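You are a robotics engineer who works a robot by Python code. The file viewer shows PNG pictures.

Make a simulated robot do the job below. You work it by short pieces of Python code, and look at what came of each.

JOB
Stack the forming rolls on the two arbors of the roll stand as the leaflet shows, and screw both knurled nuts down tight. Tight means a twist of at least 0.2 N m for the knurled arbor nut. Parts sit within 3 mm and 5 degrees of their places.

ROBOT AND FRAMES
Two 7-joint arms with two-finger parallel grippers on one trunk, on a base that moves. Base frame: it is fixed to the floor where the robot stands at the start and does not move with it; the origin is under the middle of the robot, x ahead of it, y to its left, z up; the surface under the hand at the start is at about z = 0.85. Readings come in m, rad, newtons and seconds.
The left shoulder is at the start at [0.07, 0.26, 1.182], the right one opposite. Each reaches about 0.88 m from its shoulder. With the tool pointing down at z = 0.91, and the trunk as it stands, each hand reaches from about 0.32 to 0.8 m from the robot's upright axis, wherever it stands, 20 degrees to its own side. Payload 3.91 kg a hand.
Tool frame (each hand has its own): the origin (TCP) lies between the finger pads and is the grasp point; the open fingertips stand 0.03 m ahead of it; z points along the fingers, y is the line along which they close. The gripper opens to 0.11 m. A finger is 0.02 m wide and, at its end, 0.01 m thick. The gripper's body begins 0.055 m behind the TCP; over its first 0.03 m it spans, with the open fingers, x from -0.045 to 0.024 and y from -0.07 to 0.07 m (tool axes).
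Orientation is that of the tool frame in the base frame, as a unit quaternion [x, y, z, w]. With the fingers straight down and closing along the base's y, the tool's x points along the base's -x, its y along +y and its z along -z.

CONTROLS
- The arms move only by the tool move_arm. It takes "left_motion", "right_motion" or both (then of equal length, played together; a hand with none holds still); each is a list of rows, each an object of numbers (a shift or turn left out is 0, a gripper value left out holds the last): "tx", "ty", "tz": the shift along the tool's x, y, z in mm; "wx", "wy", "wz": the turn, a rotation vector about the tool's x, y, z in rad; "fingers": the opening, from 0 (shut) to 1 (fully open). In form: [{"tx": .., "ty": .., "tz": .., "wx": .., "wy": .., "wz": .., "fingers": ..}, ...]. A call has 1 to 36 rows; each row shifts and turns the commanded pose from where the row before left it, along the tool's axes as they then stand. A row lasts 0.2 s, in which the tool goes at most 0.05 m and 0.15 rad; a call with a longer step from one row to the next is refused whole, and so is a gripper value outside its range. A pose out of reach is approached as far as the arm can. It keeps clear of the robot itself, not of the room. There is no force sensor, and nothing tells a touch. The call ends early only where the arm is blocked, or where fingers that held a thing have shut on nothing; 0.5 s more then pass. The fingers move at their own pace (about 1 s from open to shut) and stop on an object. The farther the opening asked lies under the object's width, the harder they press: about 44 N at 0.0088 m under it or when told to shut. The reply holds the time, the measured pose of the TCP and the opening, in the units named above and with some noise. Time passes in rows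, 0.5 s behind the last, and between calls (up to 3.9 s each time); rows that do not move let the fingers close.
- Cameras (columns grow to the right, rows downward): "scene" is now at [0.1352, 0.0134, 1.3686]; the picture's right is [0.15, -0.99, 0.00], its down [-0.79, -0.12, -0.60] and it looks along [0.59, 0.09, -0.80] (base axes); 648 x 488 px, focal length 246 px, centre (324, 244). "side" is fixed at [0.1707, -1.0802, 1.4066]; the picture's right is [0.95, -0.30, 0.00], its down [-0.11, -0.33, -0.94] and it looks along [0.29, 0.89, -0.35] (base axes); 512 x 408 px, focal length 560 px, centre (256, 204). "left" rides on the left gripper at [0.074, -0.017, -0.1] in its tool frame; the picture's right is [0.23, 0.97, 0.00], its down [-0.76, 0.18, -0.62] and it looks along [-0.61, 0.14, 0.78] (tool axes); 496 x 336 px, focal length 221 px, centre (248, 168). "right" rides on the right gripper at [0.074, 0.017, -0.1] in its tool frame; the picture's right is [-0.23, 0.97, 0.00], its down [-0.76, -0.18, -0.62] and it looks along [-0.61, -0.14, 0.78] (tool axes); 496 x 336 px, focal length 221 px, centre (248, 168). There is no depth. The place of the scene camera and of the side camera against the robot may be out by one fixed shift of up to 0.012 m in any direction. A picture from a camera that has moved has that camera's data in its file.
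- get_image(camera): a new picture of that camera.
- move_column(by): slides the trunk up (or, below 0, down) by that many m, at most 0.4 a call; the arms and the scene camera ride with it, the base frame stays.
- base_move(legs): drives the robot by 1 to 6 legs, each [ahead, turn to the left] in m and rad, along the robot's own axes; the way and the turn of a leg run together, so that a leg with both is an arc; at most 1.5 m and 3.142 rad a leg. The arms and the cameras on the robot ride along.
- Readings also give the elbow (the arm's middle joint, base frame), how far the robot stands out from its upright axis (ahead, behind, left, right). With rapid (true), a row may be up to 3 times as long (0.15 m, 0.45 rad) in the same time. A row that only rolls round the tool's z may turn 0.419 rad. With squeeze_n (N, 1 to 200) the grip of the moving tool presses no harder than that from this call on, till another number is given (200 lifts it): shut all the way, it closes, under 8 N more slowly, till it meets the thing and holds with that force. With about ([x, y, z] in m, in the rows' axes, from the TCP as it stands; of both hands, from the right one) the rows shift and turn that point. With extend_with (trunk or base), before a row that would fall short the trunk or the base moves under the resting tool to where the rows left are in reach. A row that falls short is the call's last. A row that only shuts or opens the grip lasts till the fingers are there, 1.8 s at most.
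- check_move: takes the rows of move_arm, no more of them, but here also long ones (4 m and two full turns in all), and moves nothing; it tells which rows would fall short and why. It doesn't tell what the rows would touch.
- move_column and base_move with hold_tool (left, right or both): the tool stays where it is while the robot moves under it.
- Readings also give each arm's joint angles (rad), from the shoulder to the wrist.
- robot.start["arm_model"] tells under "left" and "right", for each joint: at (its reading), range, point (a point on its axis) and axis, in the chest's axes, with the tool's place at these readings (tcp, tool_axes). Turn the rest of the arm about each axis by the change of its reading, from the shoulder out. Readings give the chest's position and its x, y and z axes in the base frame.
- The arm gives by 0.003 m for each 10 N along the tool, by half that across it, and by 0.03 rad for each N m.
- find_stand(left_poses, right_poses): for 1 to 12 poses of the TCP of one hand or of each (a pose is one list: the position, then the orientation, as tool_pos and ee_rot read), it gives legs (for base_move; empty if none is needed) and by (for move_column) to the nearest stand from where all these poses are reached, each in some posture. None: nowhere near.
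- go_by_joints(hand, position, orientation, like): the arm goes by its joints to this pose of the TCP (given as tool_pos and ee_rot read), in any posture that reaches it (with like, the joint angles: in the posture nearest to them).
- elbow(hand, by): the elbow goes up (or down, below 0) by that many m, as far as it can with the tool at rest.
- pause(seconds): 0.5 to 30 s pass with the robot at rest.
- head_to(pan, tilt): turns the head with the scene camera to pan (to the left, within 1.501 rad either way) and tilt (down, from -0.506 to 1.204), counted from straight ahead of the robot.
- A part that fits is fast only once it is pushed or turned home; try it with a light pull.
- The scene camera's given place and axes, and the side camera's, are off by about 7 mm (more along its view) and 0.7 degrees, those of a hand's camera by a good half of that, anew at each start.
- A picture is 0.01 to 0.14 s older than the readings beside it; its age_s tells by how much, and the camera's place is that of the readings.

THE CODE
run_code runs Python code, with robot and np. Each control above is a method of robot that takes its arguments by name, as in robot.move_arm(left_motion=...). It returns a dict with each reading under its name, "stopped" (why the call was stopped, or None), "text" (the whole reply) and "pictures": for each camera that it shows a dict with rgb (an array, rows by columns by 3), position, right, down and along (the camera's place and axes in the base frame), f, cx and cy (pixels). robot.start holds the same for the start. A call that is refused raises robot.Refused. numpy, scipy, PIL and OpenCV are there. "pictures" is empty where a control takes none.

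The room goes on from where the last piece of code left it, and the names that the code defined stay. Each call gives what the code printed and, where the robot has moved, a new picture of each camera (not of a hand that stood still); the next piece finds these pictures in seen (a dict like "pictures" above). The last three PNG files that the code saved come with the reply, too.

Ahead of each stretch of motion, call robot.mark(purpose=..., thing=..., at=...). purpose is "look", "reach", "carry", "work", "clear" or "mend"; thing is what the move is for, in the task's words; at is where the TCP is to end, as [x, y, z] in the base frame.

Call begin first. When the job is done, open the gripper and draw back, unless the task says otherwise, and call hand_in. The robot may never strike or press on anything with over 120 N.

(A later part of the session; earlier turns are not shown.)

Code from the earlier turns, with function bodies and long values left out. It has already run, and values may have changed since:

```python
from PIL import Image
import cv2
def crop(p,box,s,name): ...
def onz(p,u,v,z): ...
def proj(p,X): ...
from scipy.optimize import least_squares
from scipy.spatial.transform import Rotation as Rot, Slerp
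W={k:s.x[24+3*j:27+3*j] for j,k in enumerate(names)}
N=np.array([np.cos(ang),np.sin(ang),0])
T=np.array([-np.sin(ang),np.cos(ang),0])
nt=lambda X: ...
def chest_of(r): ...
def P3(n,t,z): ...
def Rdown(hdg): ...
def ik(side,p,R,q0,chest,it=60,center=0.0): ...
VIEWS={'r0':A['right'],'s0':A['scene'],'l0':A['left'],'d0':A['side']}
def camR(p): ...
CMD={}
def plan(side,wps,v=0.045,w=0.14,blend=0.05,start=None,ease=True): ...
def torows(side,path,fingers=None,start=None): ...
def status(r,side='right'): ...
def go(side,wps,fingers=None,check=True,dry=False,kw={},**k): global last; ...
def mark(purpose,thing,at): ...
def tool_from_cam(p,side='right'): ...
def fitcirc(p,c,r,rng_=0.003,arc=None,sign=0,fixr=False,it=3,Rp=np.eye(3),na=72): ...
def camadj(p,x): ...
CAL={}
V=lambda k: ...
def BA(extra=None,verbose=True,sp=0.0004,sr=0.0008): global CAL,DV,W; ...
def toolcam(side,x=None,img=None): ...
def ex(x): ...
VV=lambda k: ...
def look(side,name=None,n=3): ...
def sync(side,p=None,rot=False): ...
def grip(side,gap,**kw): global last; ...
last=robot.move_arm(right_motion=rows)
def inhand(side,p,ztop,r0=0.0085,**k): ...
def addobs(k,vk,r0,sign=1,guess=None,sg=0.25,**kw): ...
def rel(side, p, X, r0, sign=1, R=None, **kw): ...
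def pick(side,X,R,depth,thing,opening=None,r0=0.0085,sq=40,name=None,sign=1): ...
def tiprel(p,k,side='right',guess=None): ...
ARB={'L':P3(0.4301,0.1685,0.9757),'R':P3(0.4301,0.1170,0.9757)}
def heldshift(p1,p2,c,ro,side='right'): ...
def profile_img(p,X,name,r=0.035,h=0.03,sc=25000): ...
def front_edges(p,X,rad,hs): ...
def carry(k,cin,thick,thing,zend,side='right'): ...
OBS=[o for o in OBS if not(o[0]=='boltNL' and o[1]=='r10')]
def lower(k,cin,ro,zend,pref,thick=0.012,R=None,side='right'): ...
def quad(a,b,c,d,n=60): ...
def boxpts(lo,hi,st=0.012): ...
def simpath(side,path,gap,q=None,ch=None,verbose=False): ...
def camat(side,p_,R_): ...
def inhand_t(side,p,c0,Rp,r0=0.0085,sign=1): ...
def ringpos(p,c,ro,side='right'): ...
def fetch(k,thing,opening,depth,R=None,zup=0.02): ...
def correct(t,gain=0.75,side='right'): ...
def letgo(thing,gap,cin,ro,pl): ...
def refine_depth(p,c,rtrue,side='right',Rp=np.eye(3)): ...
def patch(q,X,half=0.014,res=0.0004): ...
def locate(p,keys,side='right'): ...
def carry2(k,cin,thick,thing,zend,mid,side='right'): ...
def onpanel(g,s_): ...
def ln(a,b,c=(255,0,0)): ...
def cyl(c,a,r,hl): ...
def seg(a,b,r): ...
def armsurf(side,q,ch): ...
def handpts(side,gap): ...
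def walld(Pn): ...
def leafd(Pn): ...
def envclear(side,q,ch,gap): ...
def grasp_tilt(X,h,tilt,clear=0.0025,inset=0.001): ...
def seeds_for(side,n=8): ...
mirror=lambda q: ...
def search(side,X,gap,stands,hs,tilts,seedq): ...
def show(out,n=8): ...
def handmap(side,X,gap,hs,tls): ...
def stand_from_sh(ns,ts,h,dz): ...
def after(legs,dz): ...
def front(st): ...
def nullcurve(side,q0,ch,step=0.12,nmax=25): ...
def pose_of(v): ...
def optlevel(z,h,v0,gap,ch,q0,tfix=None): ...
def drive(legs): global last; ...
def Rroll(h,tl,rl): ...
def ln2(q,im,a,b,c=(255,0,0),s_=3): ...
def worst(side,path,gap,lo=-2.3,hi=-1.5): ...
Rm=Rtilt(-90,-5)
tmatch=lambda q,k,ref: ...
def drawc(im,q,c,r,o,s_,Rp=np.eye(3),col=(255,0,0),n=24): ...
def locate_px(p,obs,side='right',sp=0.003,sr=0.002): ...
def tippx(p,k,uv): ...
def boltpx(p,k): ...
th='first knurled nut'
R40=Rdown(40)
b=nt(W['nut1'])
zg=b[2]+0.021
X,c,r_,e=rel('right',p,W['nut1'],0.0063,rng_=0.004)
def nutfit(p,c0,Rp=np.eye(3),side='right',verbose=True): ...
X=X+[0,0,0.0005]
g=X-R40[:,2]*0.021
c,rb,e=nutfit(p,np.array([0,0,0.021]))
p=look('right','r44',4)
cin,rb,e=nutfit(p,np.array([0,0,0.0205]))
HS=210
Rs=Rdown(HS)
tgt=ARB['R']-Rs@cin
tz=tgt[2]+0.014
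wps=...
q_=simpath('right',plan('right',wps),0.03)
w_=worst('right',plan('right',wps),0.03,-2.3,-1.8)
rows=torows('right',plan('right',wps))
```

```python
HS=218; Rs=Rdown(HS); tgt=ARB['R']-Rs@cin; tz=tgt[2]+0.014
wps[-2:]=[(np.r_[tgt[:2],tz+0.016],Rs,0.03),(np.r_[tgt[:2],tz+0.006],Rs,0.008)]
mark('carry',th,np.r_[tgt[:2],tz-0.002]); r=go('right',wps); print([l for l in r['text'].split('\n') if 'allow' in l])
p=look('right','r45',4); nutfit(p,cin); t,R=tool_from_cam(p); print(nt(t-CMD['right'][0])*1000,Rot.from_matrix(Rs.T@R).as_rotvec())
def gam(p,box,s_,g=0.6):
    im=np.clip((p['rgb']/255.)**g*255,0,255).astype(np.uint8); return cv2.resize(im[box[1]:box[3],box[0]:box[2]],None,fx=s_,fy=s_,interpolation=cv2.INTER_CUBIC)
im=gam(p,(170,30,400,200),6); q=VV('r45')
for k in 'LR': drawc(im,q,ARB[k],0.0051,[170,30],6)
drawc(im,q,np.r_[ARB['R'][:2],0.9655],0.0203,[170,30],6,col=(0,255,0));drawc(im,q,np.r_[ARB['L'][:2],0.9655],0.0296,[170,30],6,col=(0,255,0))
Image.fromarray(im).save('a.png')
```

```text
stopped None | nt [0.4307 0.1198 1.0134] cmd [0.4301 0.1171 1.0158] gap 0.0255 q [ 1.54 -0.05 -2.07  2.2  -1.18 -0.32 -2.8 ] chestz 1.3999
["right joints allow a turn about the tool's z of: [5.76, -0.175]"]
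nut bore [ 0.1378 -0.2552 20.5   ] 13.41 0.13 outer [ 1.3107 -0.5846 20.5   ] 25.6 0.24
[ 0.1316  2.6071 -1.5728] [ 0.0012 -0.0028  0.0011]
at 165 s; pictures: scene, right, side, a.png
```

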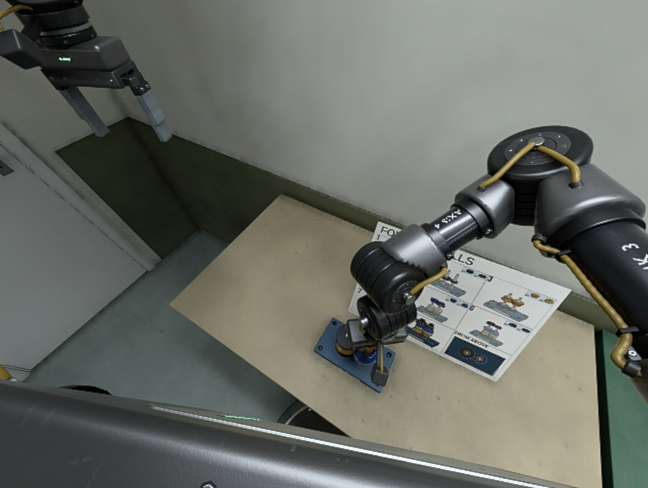

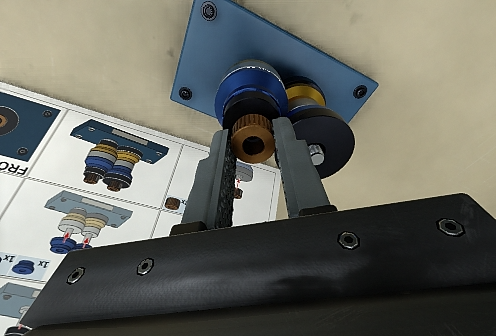

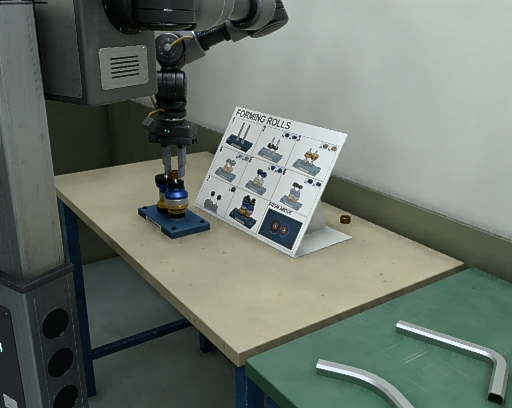

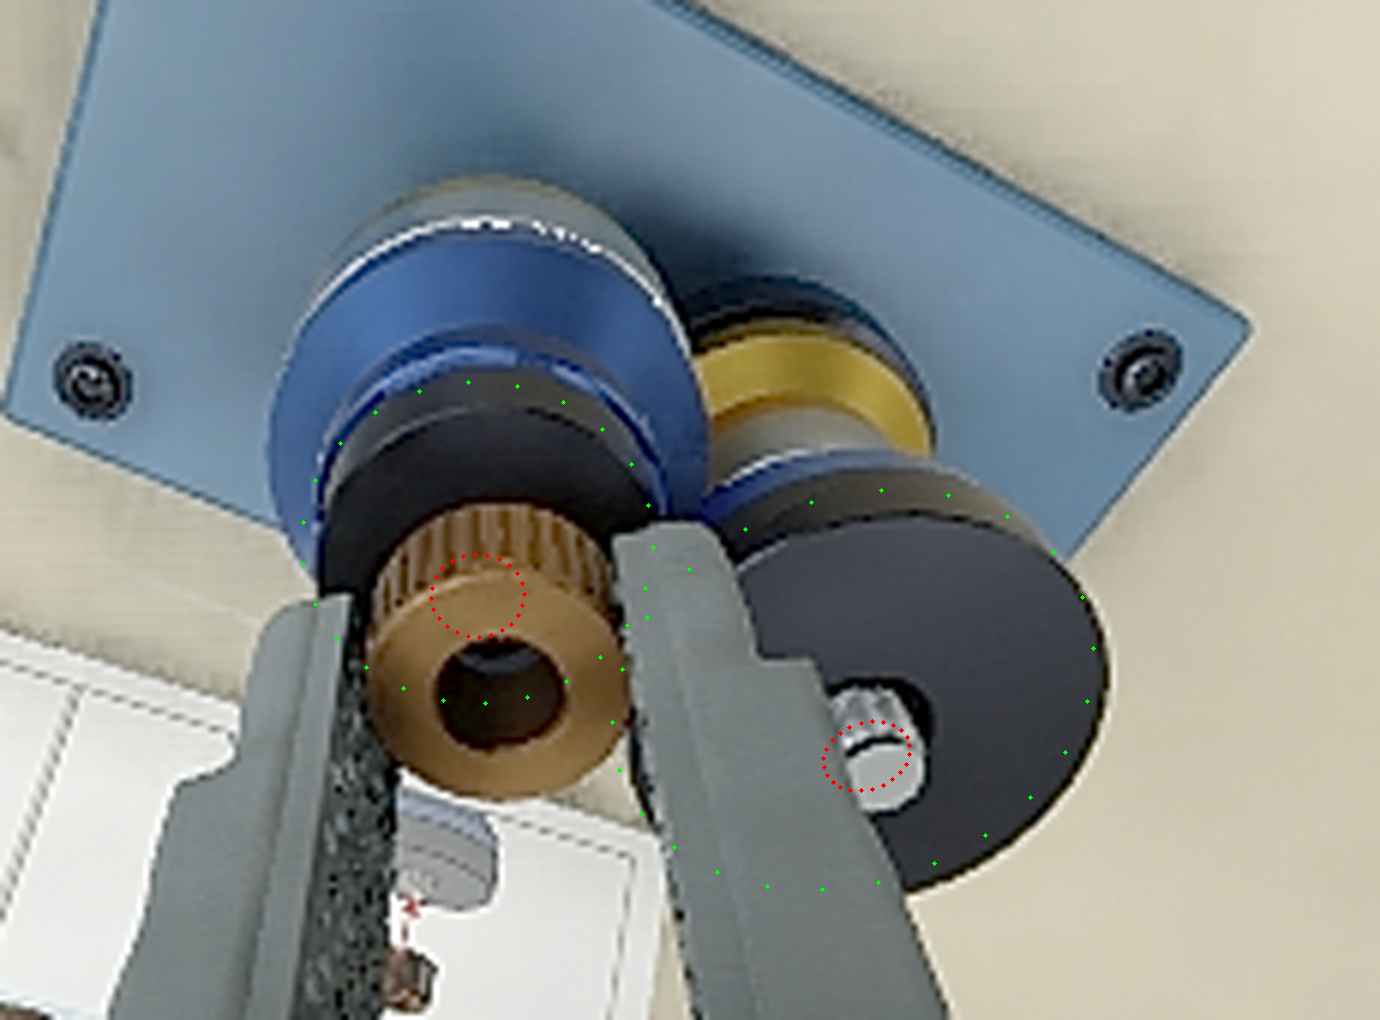

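```python
BOLT={k:P3(0.4302+a*0.04,0.1429+b_*0.085,0.870) for k,a,b_ in [('NL',-1,1),('NR',-1,-1),('FR',1,-1),('FL',1,1)]}
def findbolt(q,X):
    uv=proj(q,X)[0]
    if not(8<uv[0]<488 and 6<uv[1]<215): return None
    u=np.arange(-0.010,0.01001,0.0004); a=(np.hypot(*np.meshgrid(u,u))>0.0071).astype(np.float32); a=cv2.GaussianBlur(a,(0,0),1.5)
    b=patch(dict(q,rgb=q['rgb'][...,[2,2,1]]),X,0.018); m=cv2.matchTemplate(b,a,cv2.TM_CCOEFF_NORMED); _,mx,_,(i,j)=cv2.minMaxLoc(m); o=(m.shape[0]-1)/2
    if mx<0.7: return None
    c=X+0.0004*((i-o)*N+(j-o)*T); c,r_,e,_=fitcirc(q,c,0.0072,sign=1,rng_=0.0009)
    return c if e<0.2 and abs(r_-0.0072)<0.0005 else None
ZB=0.9655
def locate2(p,verbose=True,tips='',ret=False):
    q=camadj(p,CAL['r']); obs=[]
    for k,X in BOLT.items():
        c=findbolt(q,X)
        if c is not None: obs.append((k,X,proj(q,c)[0],0.25))
    def solve(obs):
        def f(x):
            qq=camadj(camadj(p,x),CAL['r'])
            return np.r_[np.concatenate([(proj(qq,X)[0]-uv)/sig for _,X,uv,sig in obs]),x[:3]/0.003,x[3:]/0.002]
        return least_squares(f,np.zeros(6),x_scale=0.001)
    so=solve(obs); q=camadj(camadj(p,so.x),CAL['r'])
    for k in tips:
        c,r_,e,_=fitcirc(q,ARB[k],0.0051,sign=-1,rng_=0.001,fixr=True)
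        if e<0.25: obs.append((k,ARB[k],proj(q,c)[0],0.2))
    so=solve(obs); q=camadj(camadj(p,so.x),CAL['r']); t,R=tool_from_cam(camadj(p,so.x))
    if verbose:
        print([o[0] for o in obs],'res',so.fun.round(1))
        print('located',nt(t),'minus cmd',(nt(t-CMD['right'][0])*1000).round(1),'minus reading',(nt(t-tool_from_cam(p)[0])*1000).round(1),'rot',Rot.from_matrix(CMD['right'][1].T@R).as_rotvec())
    return (t,R,q)
t,R,q=locate2(p); t,R,q=locate2(p,tips='L')
print('nut bottom minus tip',nt(t+R@(cin+[0,0,0.014])-ARB['R'])*1000)
c,r_,e,_=fitcirc(q,np.r_[ARB['L'][:2],ZB],0.0296,arc=[(-170,10)],rng_=0.002); print(nt(c-ARB['L']),r_,e)
c,r_,e,_=fitcirc(q,np.r_[ARB['L'][:2],ZB],0.0296,arc=[(-10,170)],rng_=0.002); print(nt(c-ARB['L']),r_,e)
def overlay(p,q,name,box=(170,50,380,200),s_=6):
    im=gam(p,box,s_)
    for k in 'LR': drawc(im,q,ARB[k],0.0051,box[:2],s_)
    drawc(im,q,np.r_[ARB['R'][:2],ZB],0.0203,box[:2],s_,col=(0,255,0));drawc(im,q,np.r_[ARB['L'][:2],ZB],0.0296,box[:2],s_,col=(0,255,0))
    Image.fromarray(im).save(name)
overlay(p,q,'a.png')
```

```text
['NL', 'FR'] res [ 0.1  0.1 -0.1 -0.1 -0.5 -0.3 -0.8  0.1 -0.1  0.1]
located [0.4287 0.1174 1.0156] minus cmd [-1.4  0.3 -0.2] minus reading [-1.5 -2.3  1.3] rot [ 0.0012 -0.0026  0.0014]
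['NL', 'FR'] res [ 0.1  0.1 -0.1 -0.1 -0.5 -0.3 -0.8  0.1 -0.1  0.1]
located [0.4287 0.1174 1.0156] minus cmd [-1.4  0.3 -0.2] minus reading [-1.5 -2.3  1.3] rot [ 0.0012 -0.0026  0.0014]
nut bottom minus tip [-1.2654  0.3369  5.7635]
[ 0.001   0.0019 -0.0098] 0.03009774316510499 0.695469638064097
[ 0.0006  0.0025 -0.0098] 0.029676627072580418 0.16580578782658845
at 165 s; pictures: a.png
```

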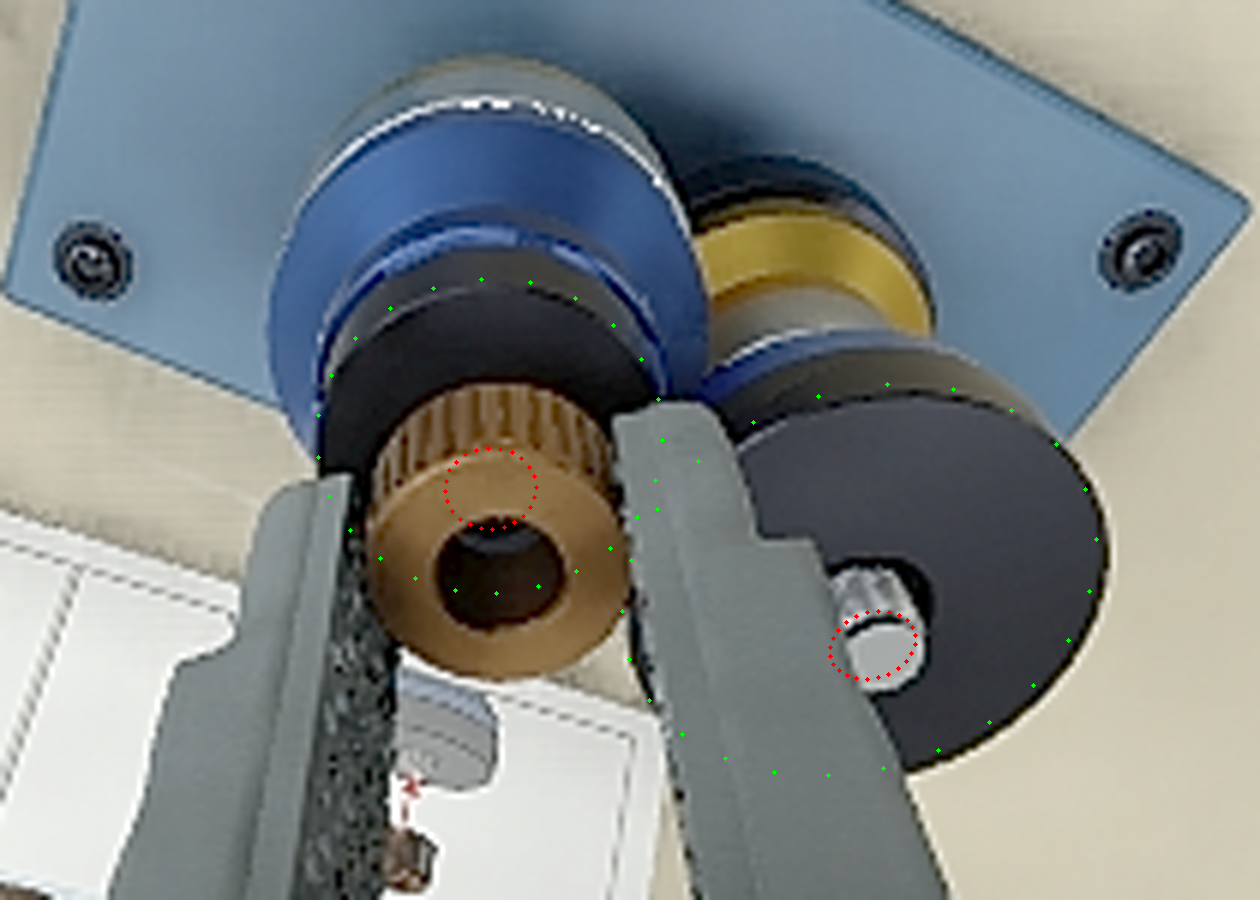

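```python
def findbolt(q,X,dbg=False):
    uv=proj(q,X)[0]
    if not(8<uv[0]<488 and 4<uv[1]<215): return None
    u=np.arange(-0.010,0.01001,0.0004); a=(np.hypot(*np.meshgrid(u,u))>0.0071).astype(np.float32); a=cv2.GaussianBlur(a,(0,0),1.5)
    b=patch(dict(q,rgb=q['rgb'][...,[2,2,1]]),X,0.018); m=cv2.matchTemplate(b,a,cv2.TM_CCOEFF_NORMED); _,mx,_,(i,j)=cv2.minMaxLoc(m); o=(m.shape[0]-1)/2
    if mx<0.6: return None
    c=X+0.0004*((i-o)*N+(j-o)*T); c,r_,e,_=fitcirc(q,c,0.0072,sign=1,rng_=0.0009)
    if dbg: print(mx,r_,e)
    return c if e<0.25 and abs(r_-0.0072)<0.0006 else None
G={'r38':{'L':(180+378/4.5,809/4.5)},'r39':{'R':(205+399/8,90+401/8),'L':(205+518/8,90+828/8)},'r40':{'R':(205+295/6,60+558/6),'L':(205+387/6,60+871/6)},'r32':{'L':(195+419/7,80+540/7),'R':(195+523/7,80+940/7)},'r26':{'L':(180+268/4.5,283/4.5),'R':(180+339/4.5,629/4.5)},'r27':{'R':(237.5,180)}}
for k,v,u,w_,_ in OBS:
    if k in('arbL','arbR') and v in('r10','r11','r20'): G.setdefault(v,{})[k[3]]=(u,w_)
O2=[]
for v,d in G.items():
    q=camadj(VIEWS[v],CAL['r'])
    for k,uv in d.items():
        c,r_,e,_=fitcirc(q,onz(q,*uv,0.9753),0.0051,sign=-1,rng_=0.001)
        if e<0.25: O2.append((v,k,proj(q,c)[0]))
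q=camadj(VIEWS['r45'],CAL['r']); O2.append(('r45','L',np.array([170+880/6,50+657/6])))
for v in list(G)+['r45']:
    q=camadj(VIEWS[v],CAL['r'])
    for k,X in BOLT.items():
        c=findbolt(q,X)
        if c is not None: O2.append((v,k,proj(q,c)[0]))
vs=sorted({o[0] for o in O2}); print([(v,[o[1] for o in O2 if o[0]==v]) for v in vs])
def model(y):
    D={'L':P3(0.4301,0.14275+y[0]/2,y[1]),'R':P3(0.4301,0.14275-y[0]/2,y[1])}
    for k,a,b_ in [('NL',-1,1),('NR',-1,-1),('FR',1,-1),('FL',1,1)]: D[k]=P3(0.4301+a*y[3],0.14275+b_*0.085,y[2])
    Rz=Rot.from_euler('z',y[4]).as_matrix(); c=P3(0.4301,0.14275,0)
    return {k:Rz@(X-c)+c for k,X in D.items()}
def f(x):
    D=model(x[:5]); cal=CAL['r']+x[5:11]; C={v:camadj(camadj(VIEWS[v],x[11+6*i:17+6*i]),cal) for i,v in enumerate(vs)}
    r=[(proj(C[v],D[k])[0]-uv)/0.2 for v,k,uv in O2]
    xx=np.zeros(24); xx[18:24]=cal
    return np.r_[np.concatenate(r),(x[11:].reshape(-1,6)/np.r_[[0.002]*3,[0.0012]*3]).ravel(),x[5:8]/0.001,x[8:11]/0.003,ex(xx)]
so=least_squares(f,np.r_[0.0515,0.9753,0.87,0.04,0,np.zeros(6+6*len(vs))],x_scale=0.001,loss='soft_l1'); cov=np.sqrt(np.diag(np.linalg.inv(so.jac.T@so.jac)))
print(so.cost,so.x[:11]*1000,cov[:11]*1000); print(so.fun[:2*len(O2)].round(1))
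for i,v in enumerate(vs): print(v,nt(tool_from_cam(camadj(VIEWS[v],so.x[11+6*i:17+6*i]))[0]-tool_from_cam(VIEWS[v])[0])*1000)
```

```text
[('r10', ['R', 'NL', 'FR']), ('r11', ['L', 'R', 'NL', 'NR', 'FR', 'FL']), ('r20', ['R', 'NL']), ('r26', ['L', 'R', 'NL', 'FR', 'FL']), ('r27', ['R', 'FR']), ('r32', ['L', 'R', 'NL', 'FR', 'FL']), ('r38', ['L', 'FR']), ('r39', ['R', 'L', 'FR']), ('r40', ['R', 'L', 'FR', 'FL']), ('r45', ['L', 'NL', 'FR'])]
69.60319241469091 [ 51.9702 975.477  868.3159  40.025    0.7634  -0.2199  -0.0505   0.2193  -0.4562   1.2754   0.821 ] [0.1635 0.9044 0.9163 0.0852 2.3168 0.236  0.2312 0.4171 1.2262 1.4356 1.7917]
[ -0.2   0.1  -0.2   0.1   0.3  -0.1  -0.2   0.2   0.3   0.   -0.3  -0.1  -0.2  -0.    0.2   0.6   0.   -0.4   0.   -0.   -0.1   0.1   0.1  -0.7
   0.4   0.5  -0.6   0.2  -0.   -0.1   0.2  -0.2  -0.   -0.1   0.6  -0.3 -32.4  -0.1   0.2  -0.1   1.8   0.1  -0.    0.2  -0.7   0.1  -0.2   0.1
   0.3  -0.4  -0.1   0.1  -0.2   0.1   0.4  -0.5  -0.3  -1.7   0.2   0.4   0.9  -0.2  -1.9  19.9   0.7  -0.2   0.1  -0.2  -0.1   0.2]
r10 [0.3734 0.7399 0.2938]
r11 [-0.2958 -0.6208  0.184 ]
r20 [ 0.0266 -1.9698  0.4867]
r26 [-0.5959 -0.9492  0.2541]
r27 [-0.2835 -1.5505 -0.2428]
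r32 [ 0.0329 -0.5509 -0.3167]
r38 [-0.5617 -4.2094 -0.8191]
r39 [-0.2718 -3.6848 -0.3064]
r40 [-1.2381 -3.601  -0.5016]
r45 [-1.7102 -2.6862 -0.2217]
at 165 s; pictures: none, as the robot has not moved
```

```python
D=model(so.x[:5]); CAL['r']=CAL['r']+so.x[5:11]
ARB={k:D[k] for k in 'LR'}; BOLT={k:D[k] for k in BOLT}
def locate2(p,verbose=True,tips='',extra=[]):
    q=camadj(p,CAL['r']); obs=list(extra)
    for k,X in BOLT.items():
        c=findbolt(q,X+P3(0.001,0.003,0))
        if c is not None: obs.append((k,X,proj(q,c)[0],0.15))
    def solve(obs):
        def f(x):
            qq=camadj(camadj(p,x),CAL['r'])
            return np.r_[np.concatenate([(proj(qq,X)[0]-uv)/sig for _,X,uv,sig in obs]),(camR(p)@x[:3]-P3(-0.001,-0.003,-0.0004))/0.0015,x[3:]/0.0012]
        return least_squares(f,np.r_[camR(p).T@P3(-0.001,-0.003,0),0,0,0],x_scale=0.001,loss='cauchy',f_scale=3)
    so=solve(obs); q=camadj(camadj(p,so.x),CAL['r'])
    for k in tips:
        c,r_,e,_=fitcirc(q,ARB[k],0.0051,sign=-1,rng_=0.001,fixr=True)
        if e<0.25: obs.append((k,ARB[k],proj(q,c)[0],0.15))
    so=solve(obs); q=camadj(camadj(p,so.x),CAL['r']); t,R=tool_from_cam(camadj(p,so.x))
    if verbose:
        print([o[0] for o in obs],'res',so.fun.round(1))
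        print('located',nt(t),'minus cmd',(nt(t-CMD['right'][0])*1000).round(1),'minus reading',(nt(t-tool_from_cam(p)[0])*1000).round(1),'rot',Rot.from_matrix(CMD['right'][1].T@R).as_rotvec())
    return (t,R,q)
t,R,q=locate2(p,extra=[('L',ARB['L'],np.array([170+880/6,50+657/6]),0.25)])
cin=nutfit(VIEWS['r44'],np.array([0,0,0.0205]))[0]; nutfit(p,cin)
print('nut bottom minus tip',nt(t+R@(cin+[0,0,0.014])-ARB['R'])*1000)
for z in (0.964,0.965,0.966,0.967):
    c,r_,e,_=fitcirc(q,np.r_[ARB['L'][:2],z],0.0296,arc=[(-10,200)],rng_=0.002); print(z,nt(c-ARB['L']),r_,e)
overlay(p,q,'a.png')
```

```text
['L', 'NL', 'FR'] res [ 0.  -0.1  0.1 -0.2 -0.   0.2 -0.5  0.   0.1  0.   0.2 -0.3]
located [0.4285 0.117  1.014 ] minus cmd [-1.6 -0.1 -1.8] minus reading [-1.7 -2.7 -0.2] rot [ 0.0013 -0.0027  0.0007]
nut bore [ 0.0136 -0.1727 20.5   ] 13.51 0.07 outer [ 0.2264 -0.2066 20.5   ] 25.98 0.09
nut bore [ 0.1075 -0.3083 20.5   ] 13.39 0.13 outer [ 1.2742 -0.6492 20.5   ] 25.54 0.23
nut bottom minus tip [-1.4469  0.1165  4.064 ]
0.964 [ 0.0006  0.0014 -0.0115] 0.03010081972303175 0.12204507372093332
0.965 [ 0.0002  0.0008 -0.0105] 0.029895962801851333 0.11176722961170511
0.966 [-0.0003  0.0002 -0.0095] 0.029693634461537784 0.10348535586109618
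0.967 [-0.0008 -0.0005 -0.0085] 0.029476780109900385 0.10236871153518519
at 165 s; pictures: a.png
```

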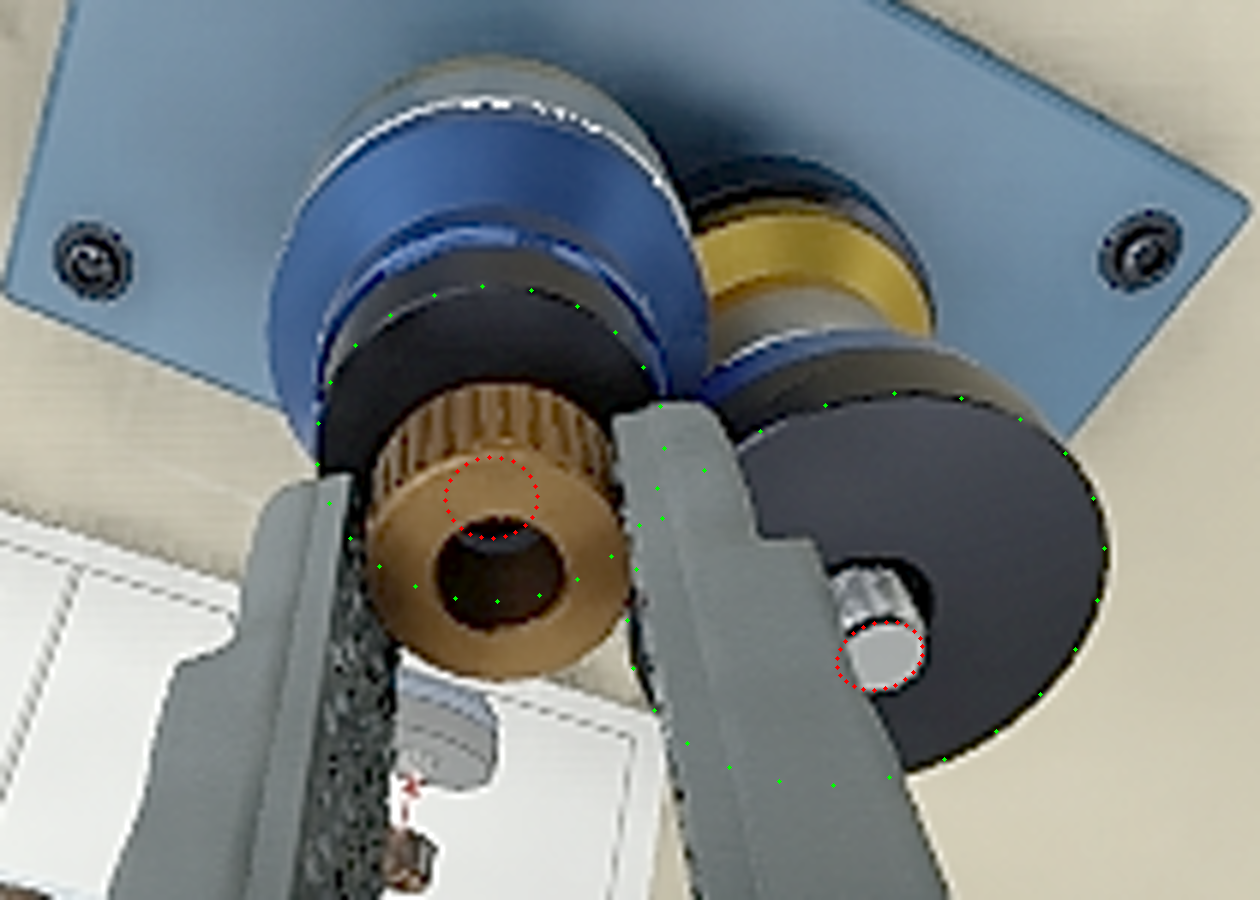

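```python
ZB=0.966; NH=0.014
correct(t,0.85); tgt=ARB['R']-Rs@cin+[0,0,NH]
go('right',[(tgt+[0,0,0.0015],Rs,0.002),(tgt+[0,0,-0.003],Rs,0.002)])
p=look('right','r46',4); nutfit(p,cin); t,R,q=locate2(p,tips='L')
print('nut bottom minus tip',nt(t+R@(cin+[0,0,NH])-ARB['R'])*1000); overlay(p,q,'a.png')
```

```text
stopped None | nt [0.4314 0.1207 1.0098] cmd [0.43   0.1169 1.007 ] gap 0.0255 q [ 1.52 -0.04 -2.08  2.18 -1.17 -0.32 -2.82] chestz 1.4004
nut bore [-0.5062 -0.4292 20.5   ] 13.08 0.13 outer [ 0.5067 -0.5047 20.5   ] 25.31 0.25
['NL', 'FR', 'L'] res [ 0.2  0.1  0.  -0.2 -0.1  0.  -0.6  0.3  0.3  0.1  0.2  0.4]
located [0.4297 0.1164 1.0091] minus cmd [-0.3 -0.5  2.1] minus reading [-1.7 -2.4  0.1] rot [ 0.0002 -0.0015  0.0009]
nut bottom minus tip [-0.2819 -0.476  -0.8957]
at 166 s; pictures: scene, right, side, a.png
```

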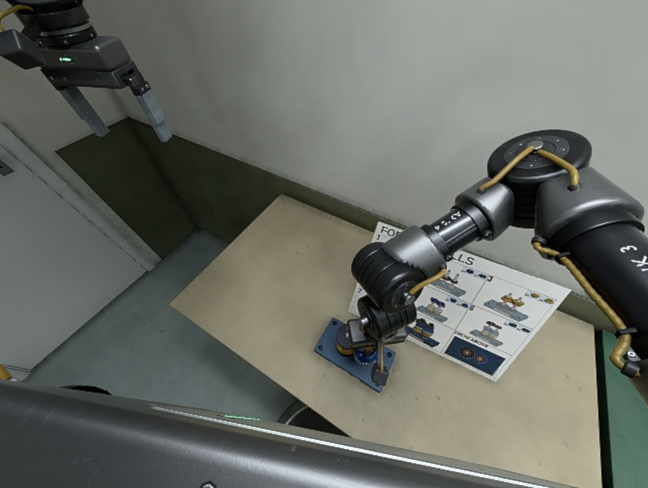

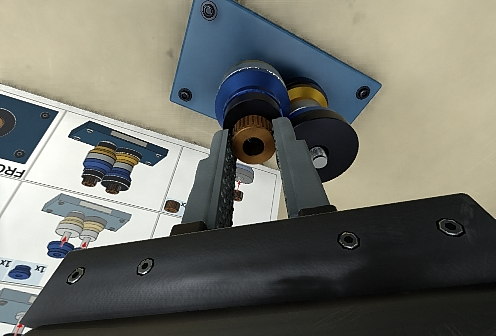

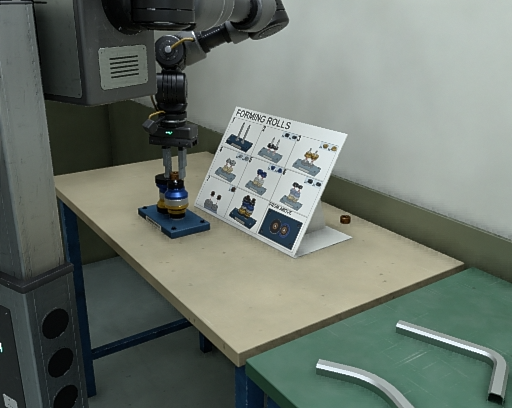

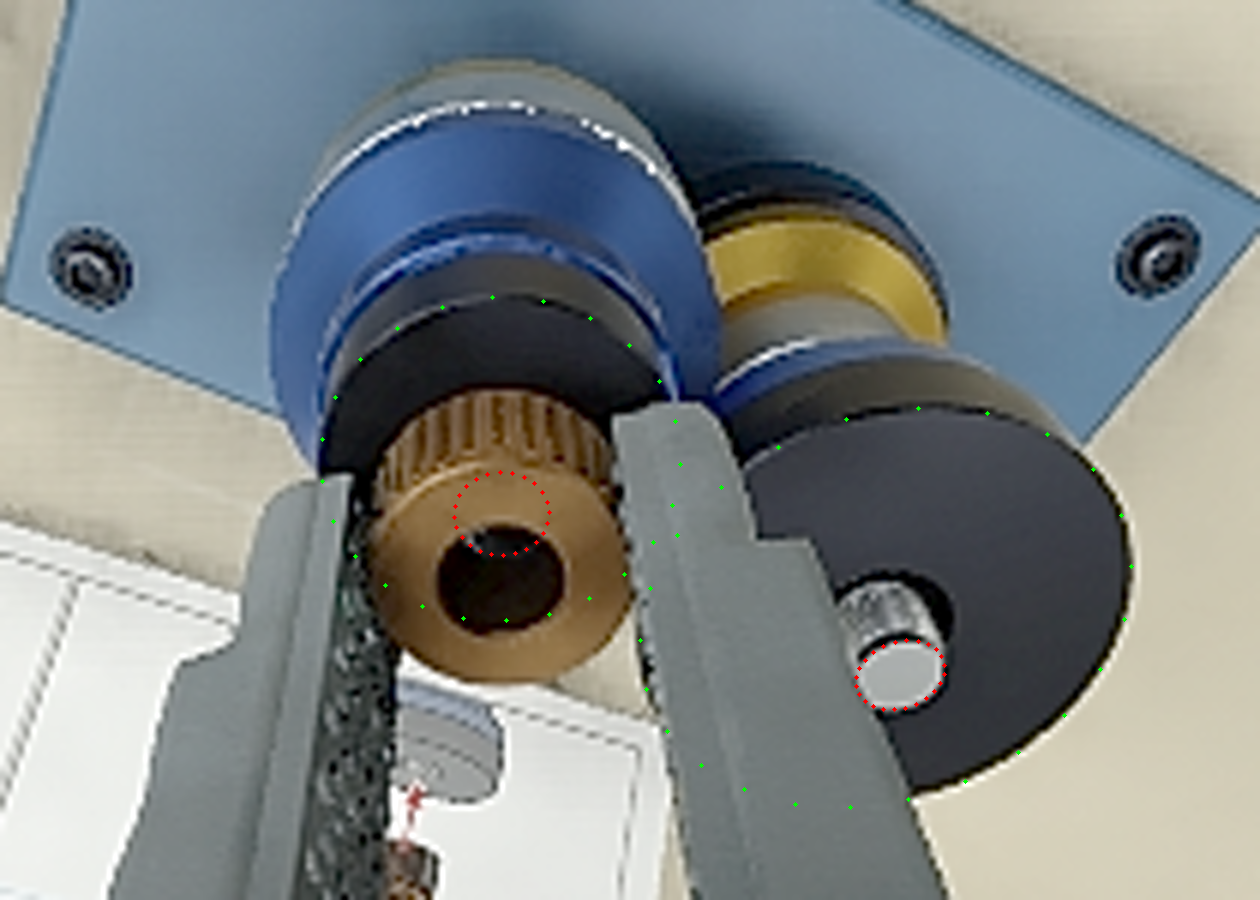

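```python
pp=look('right','r46b',12)
a=gam(VIEWS['r45'],(225,108,285,170),13,0.4); b_=gam(pp,(225,108,285,170),13,0.4)
Image.fromarray(np.hstack([a,b_])).save('a.png')
crop(look('side',n=3),(155,160,200,205),20,'b.png'); crop(look('scene',n=3),(335,320,395,380),15,'c.png')
```

```text
at 166 s; pictures: a.png, b.png, c.png
```

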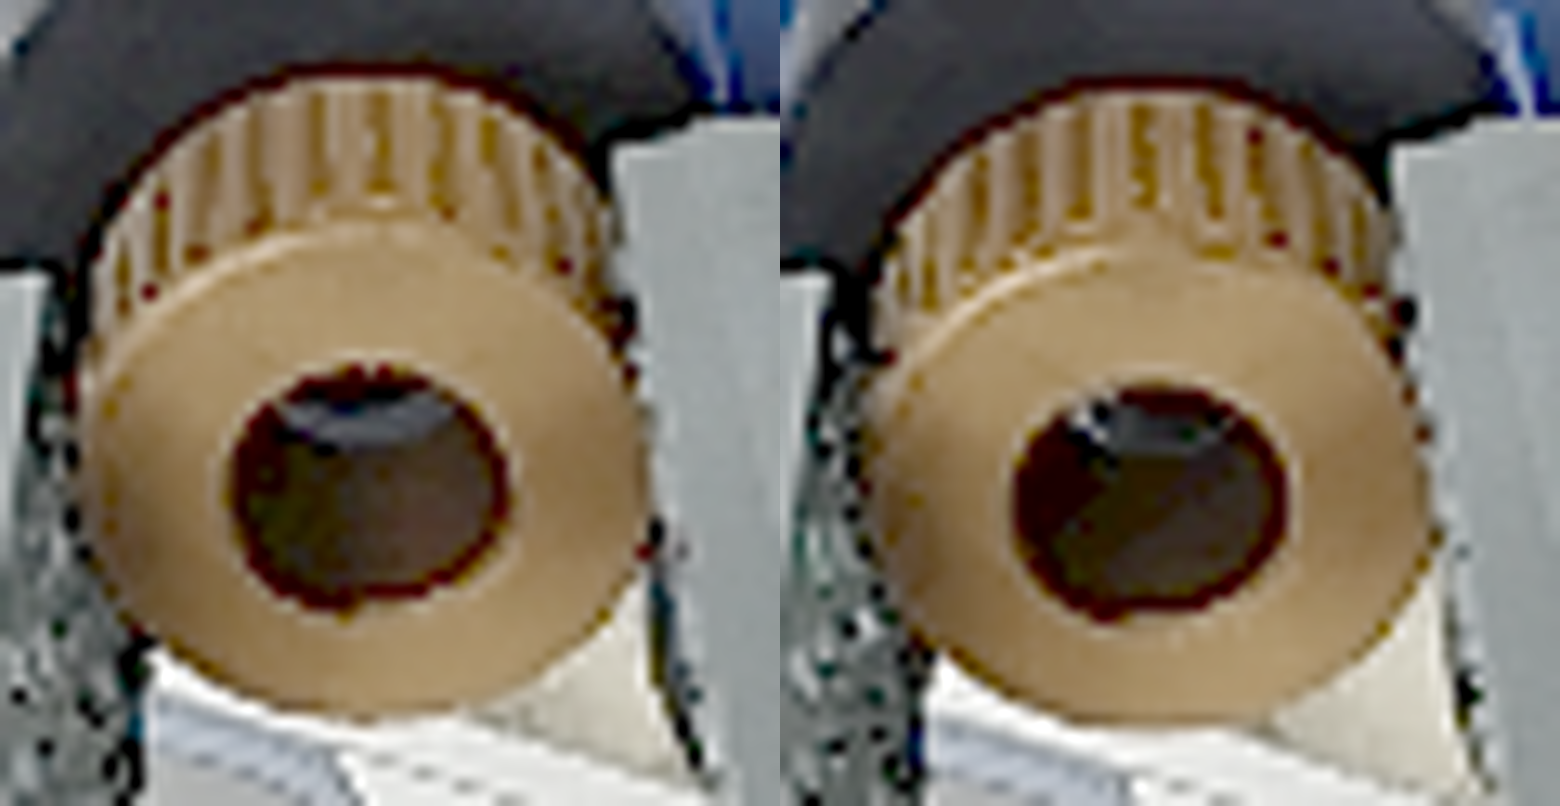

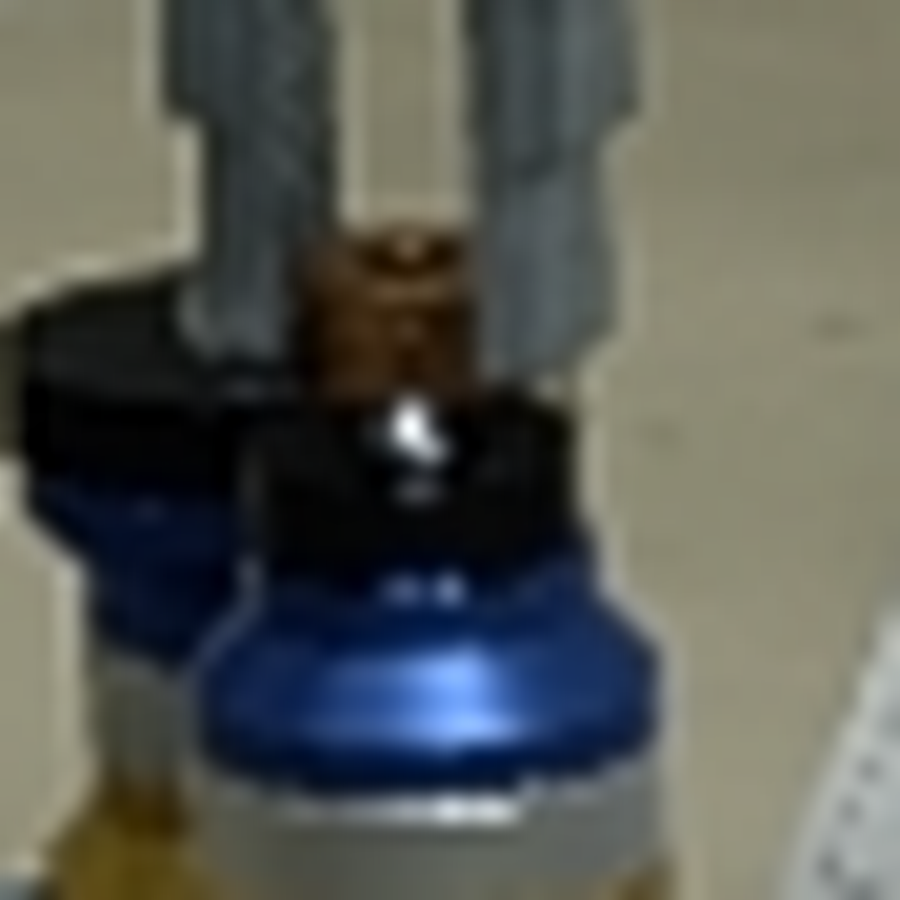

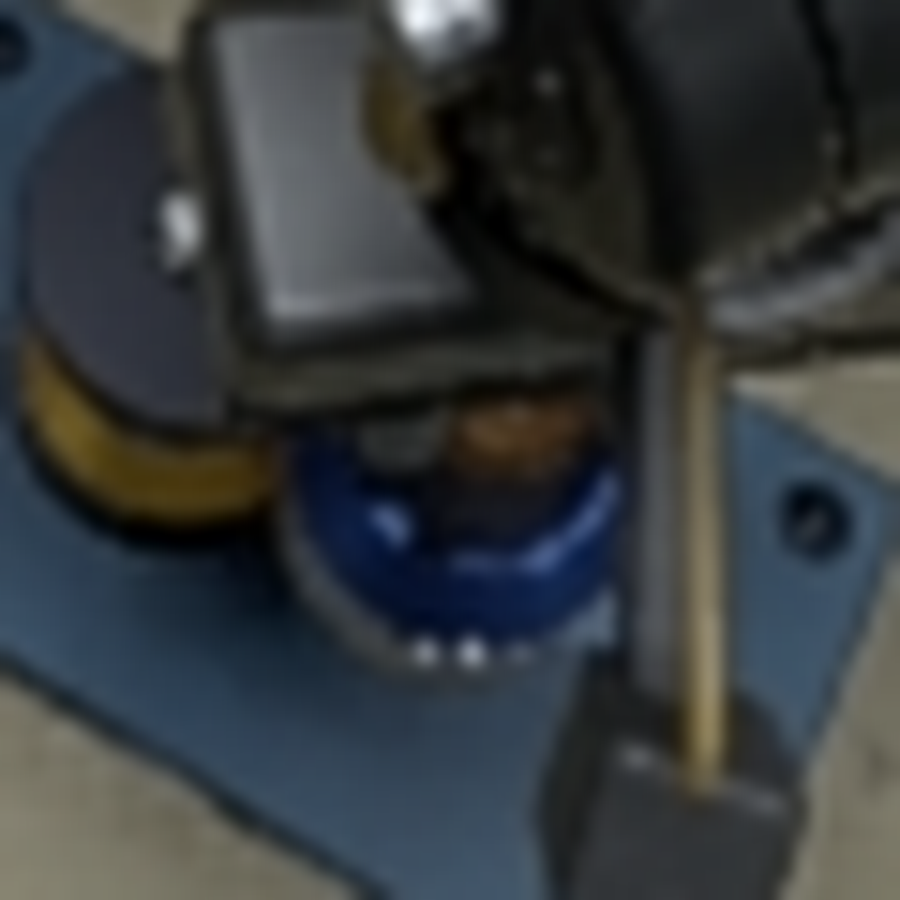

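```python
def twist(a,dz,step=0.3,fingers=None,kw={}):
    # roll about the tool's z by a (clockwise from above if > 0), sinking dz
    global last
    n=int(np.ceil(abs(a)/step))+1; w=np.ones(n); w[0]=w[-1]=0.5; w/=w.sum()
    rows=[dict(wz=float(a*k),tz=float(dz*1000*k)) for k in w]
    if dz==0: rows=[dict(wz=r_['wz']) for r_ in rows]
    if fingers is not None: rows[0]['fingers']=fingers/0.11
    r=robot.move_arm(right_motion=rows,**kw); last=r
    p_,R_=CMD['right']; CMD['right']=[p_+R_[:,2]*dz,R_@Rot.from_rotvec([0,0,a]).as_matrix()]; status(r)
    print([l for l in r['text'].split('\n') if 'allow' in l])
    if r['stopped']: print(r['text']); raise RuntimeError('stopped')
mark('work',th,tgt+[0,0,-0.0095])
try: twist(2.23,0.0006)
except robot.Refused as E: print('refused',E); twist(2.23,0.0006,step=0.14)
p=look('right','r47',4); c,_,_=nutfit(p,cin); t,R,q=locate2(p,tips='L')
print('nut bottom minus tip',nt(t+R@(c+[0,0,NH])-ARB['R'])*1000); overlay(p,q,'a.png',(170,0,340,190),5)
```

```text
stopped None | nt [0.431  0.1185 1.0091] cmd [0.43   0.1169 1.0064] gap 0.0254 q [ 1.51 -0.04 -2.07  2.18 -1.19 -0.33 -0.6 ] chestz 1.4026
["right joints allow a turn about the tool's z of: [3.491, -2.443]"]
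nut bore [-0.7917 -0.185  20.5   ] 13.49 0.06 outer [-0.6317 -0.2224 20.5   ] 26.03 0.07
['FR', 'L'] res [ 0.4  0.1 -0.2 -0.1  0.4  2.1  1.2 -0.   0.5  0.1]
located [0.4303 0.1175 1.0093] minus cmd [0.2 0.6 2.9] minus reading [ 0.6 -0.2  1.5] rot [-0.0019  0.0004 -0.0046]
nut bottom minus tip [ 0.0229 -0.0624 -0.6855]
at 169 s; pictures: scene, right, side, a.png
```

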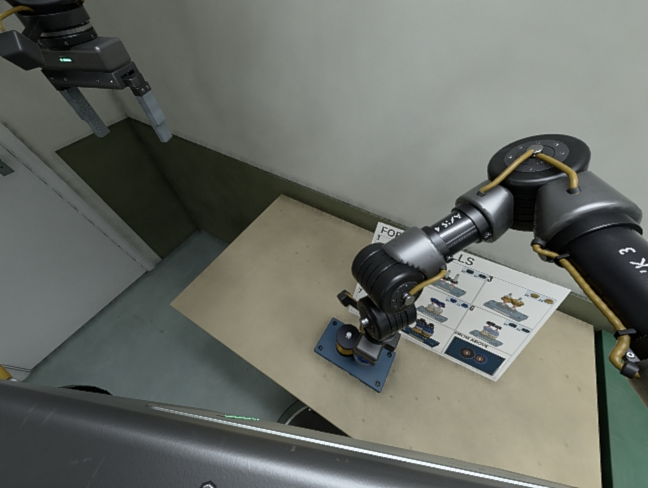

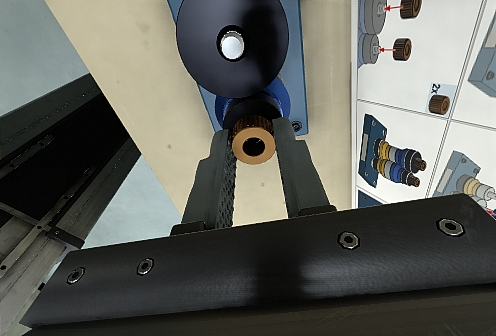

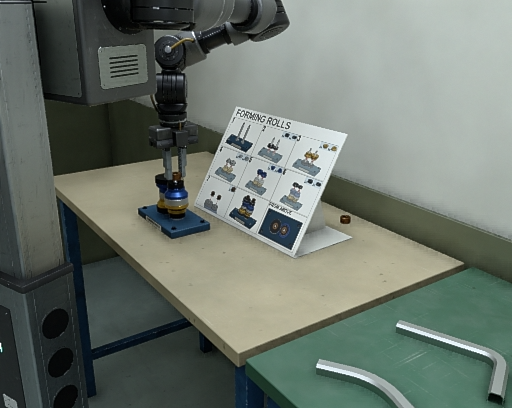

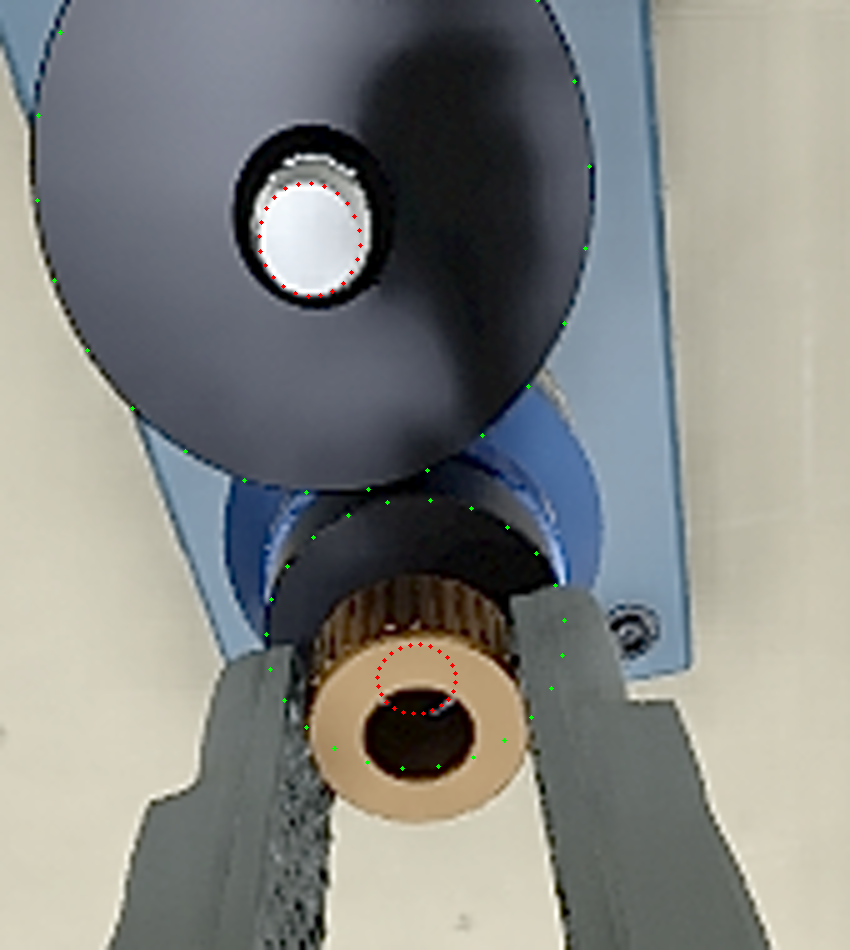

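```python
twist(3.35,0.0006)
p=look('right','r48',4); c,_,_=nutfit(p,cin); t,R,q=locate2(p,tips='L')
print('nut bottom minus tip',nt(t+R@(c+[0,0,NH])-ARB['R'])*1000); overlay(p,q,'a.png',(150,0,380,220),5)
Image.fromarray(np.hstack([gam(VIEWS['r47'],(225,108,285,170),13,0.4),gam(p,(225,108,285,170),13,0.4)])).save('b.png')
VIEWS['d6']=look('side',n=3); crop(VIEWS['d6'],(155,160,200,205),20,'c.png')
```

```text
stopped None | nt [0.4311 0.1192 1.008 ] cmd [0.43   0.1169 1.0058] gap 0.0254 q [ 1.47 -0.02 -2.02  2.17 -1.25 -0.34  2.74] chestz 1.4029
["right joints allow a turn about the tool's z of: [0.175, -5.76]"]
nut bore [-0.1694 -0.0668 20.5   ] 13.21 0.08 outer [ 0.2167 -0.0974 20.5   ] 25.95 0.23
['NL', 'FR', 'L'] res [ 0.9 -0.3  0.  -0.  -0.6  0.2  0.2 -1.2  1.2  0.3  0.7  0.1]
located [0.4298 0.1164 1.0074] minus cmd [-0.2 -0.5  1.6] minus reading [-1.3 -4.8  1.3] rot [0.0027 0.0019 0.0005]
nut bottom minus tip [-0.1273 -0.3272 -2.6198]
at 172 s; pictures: scene, right, side, a.png, b.png, c.png
```

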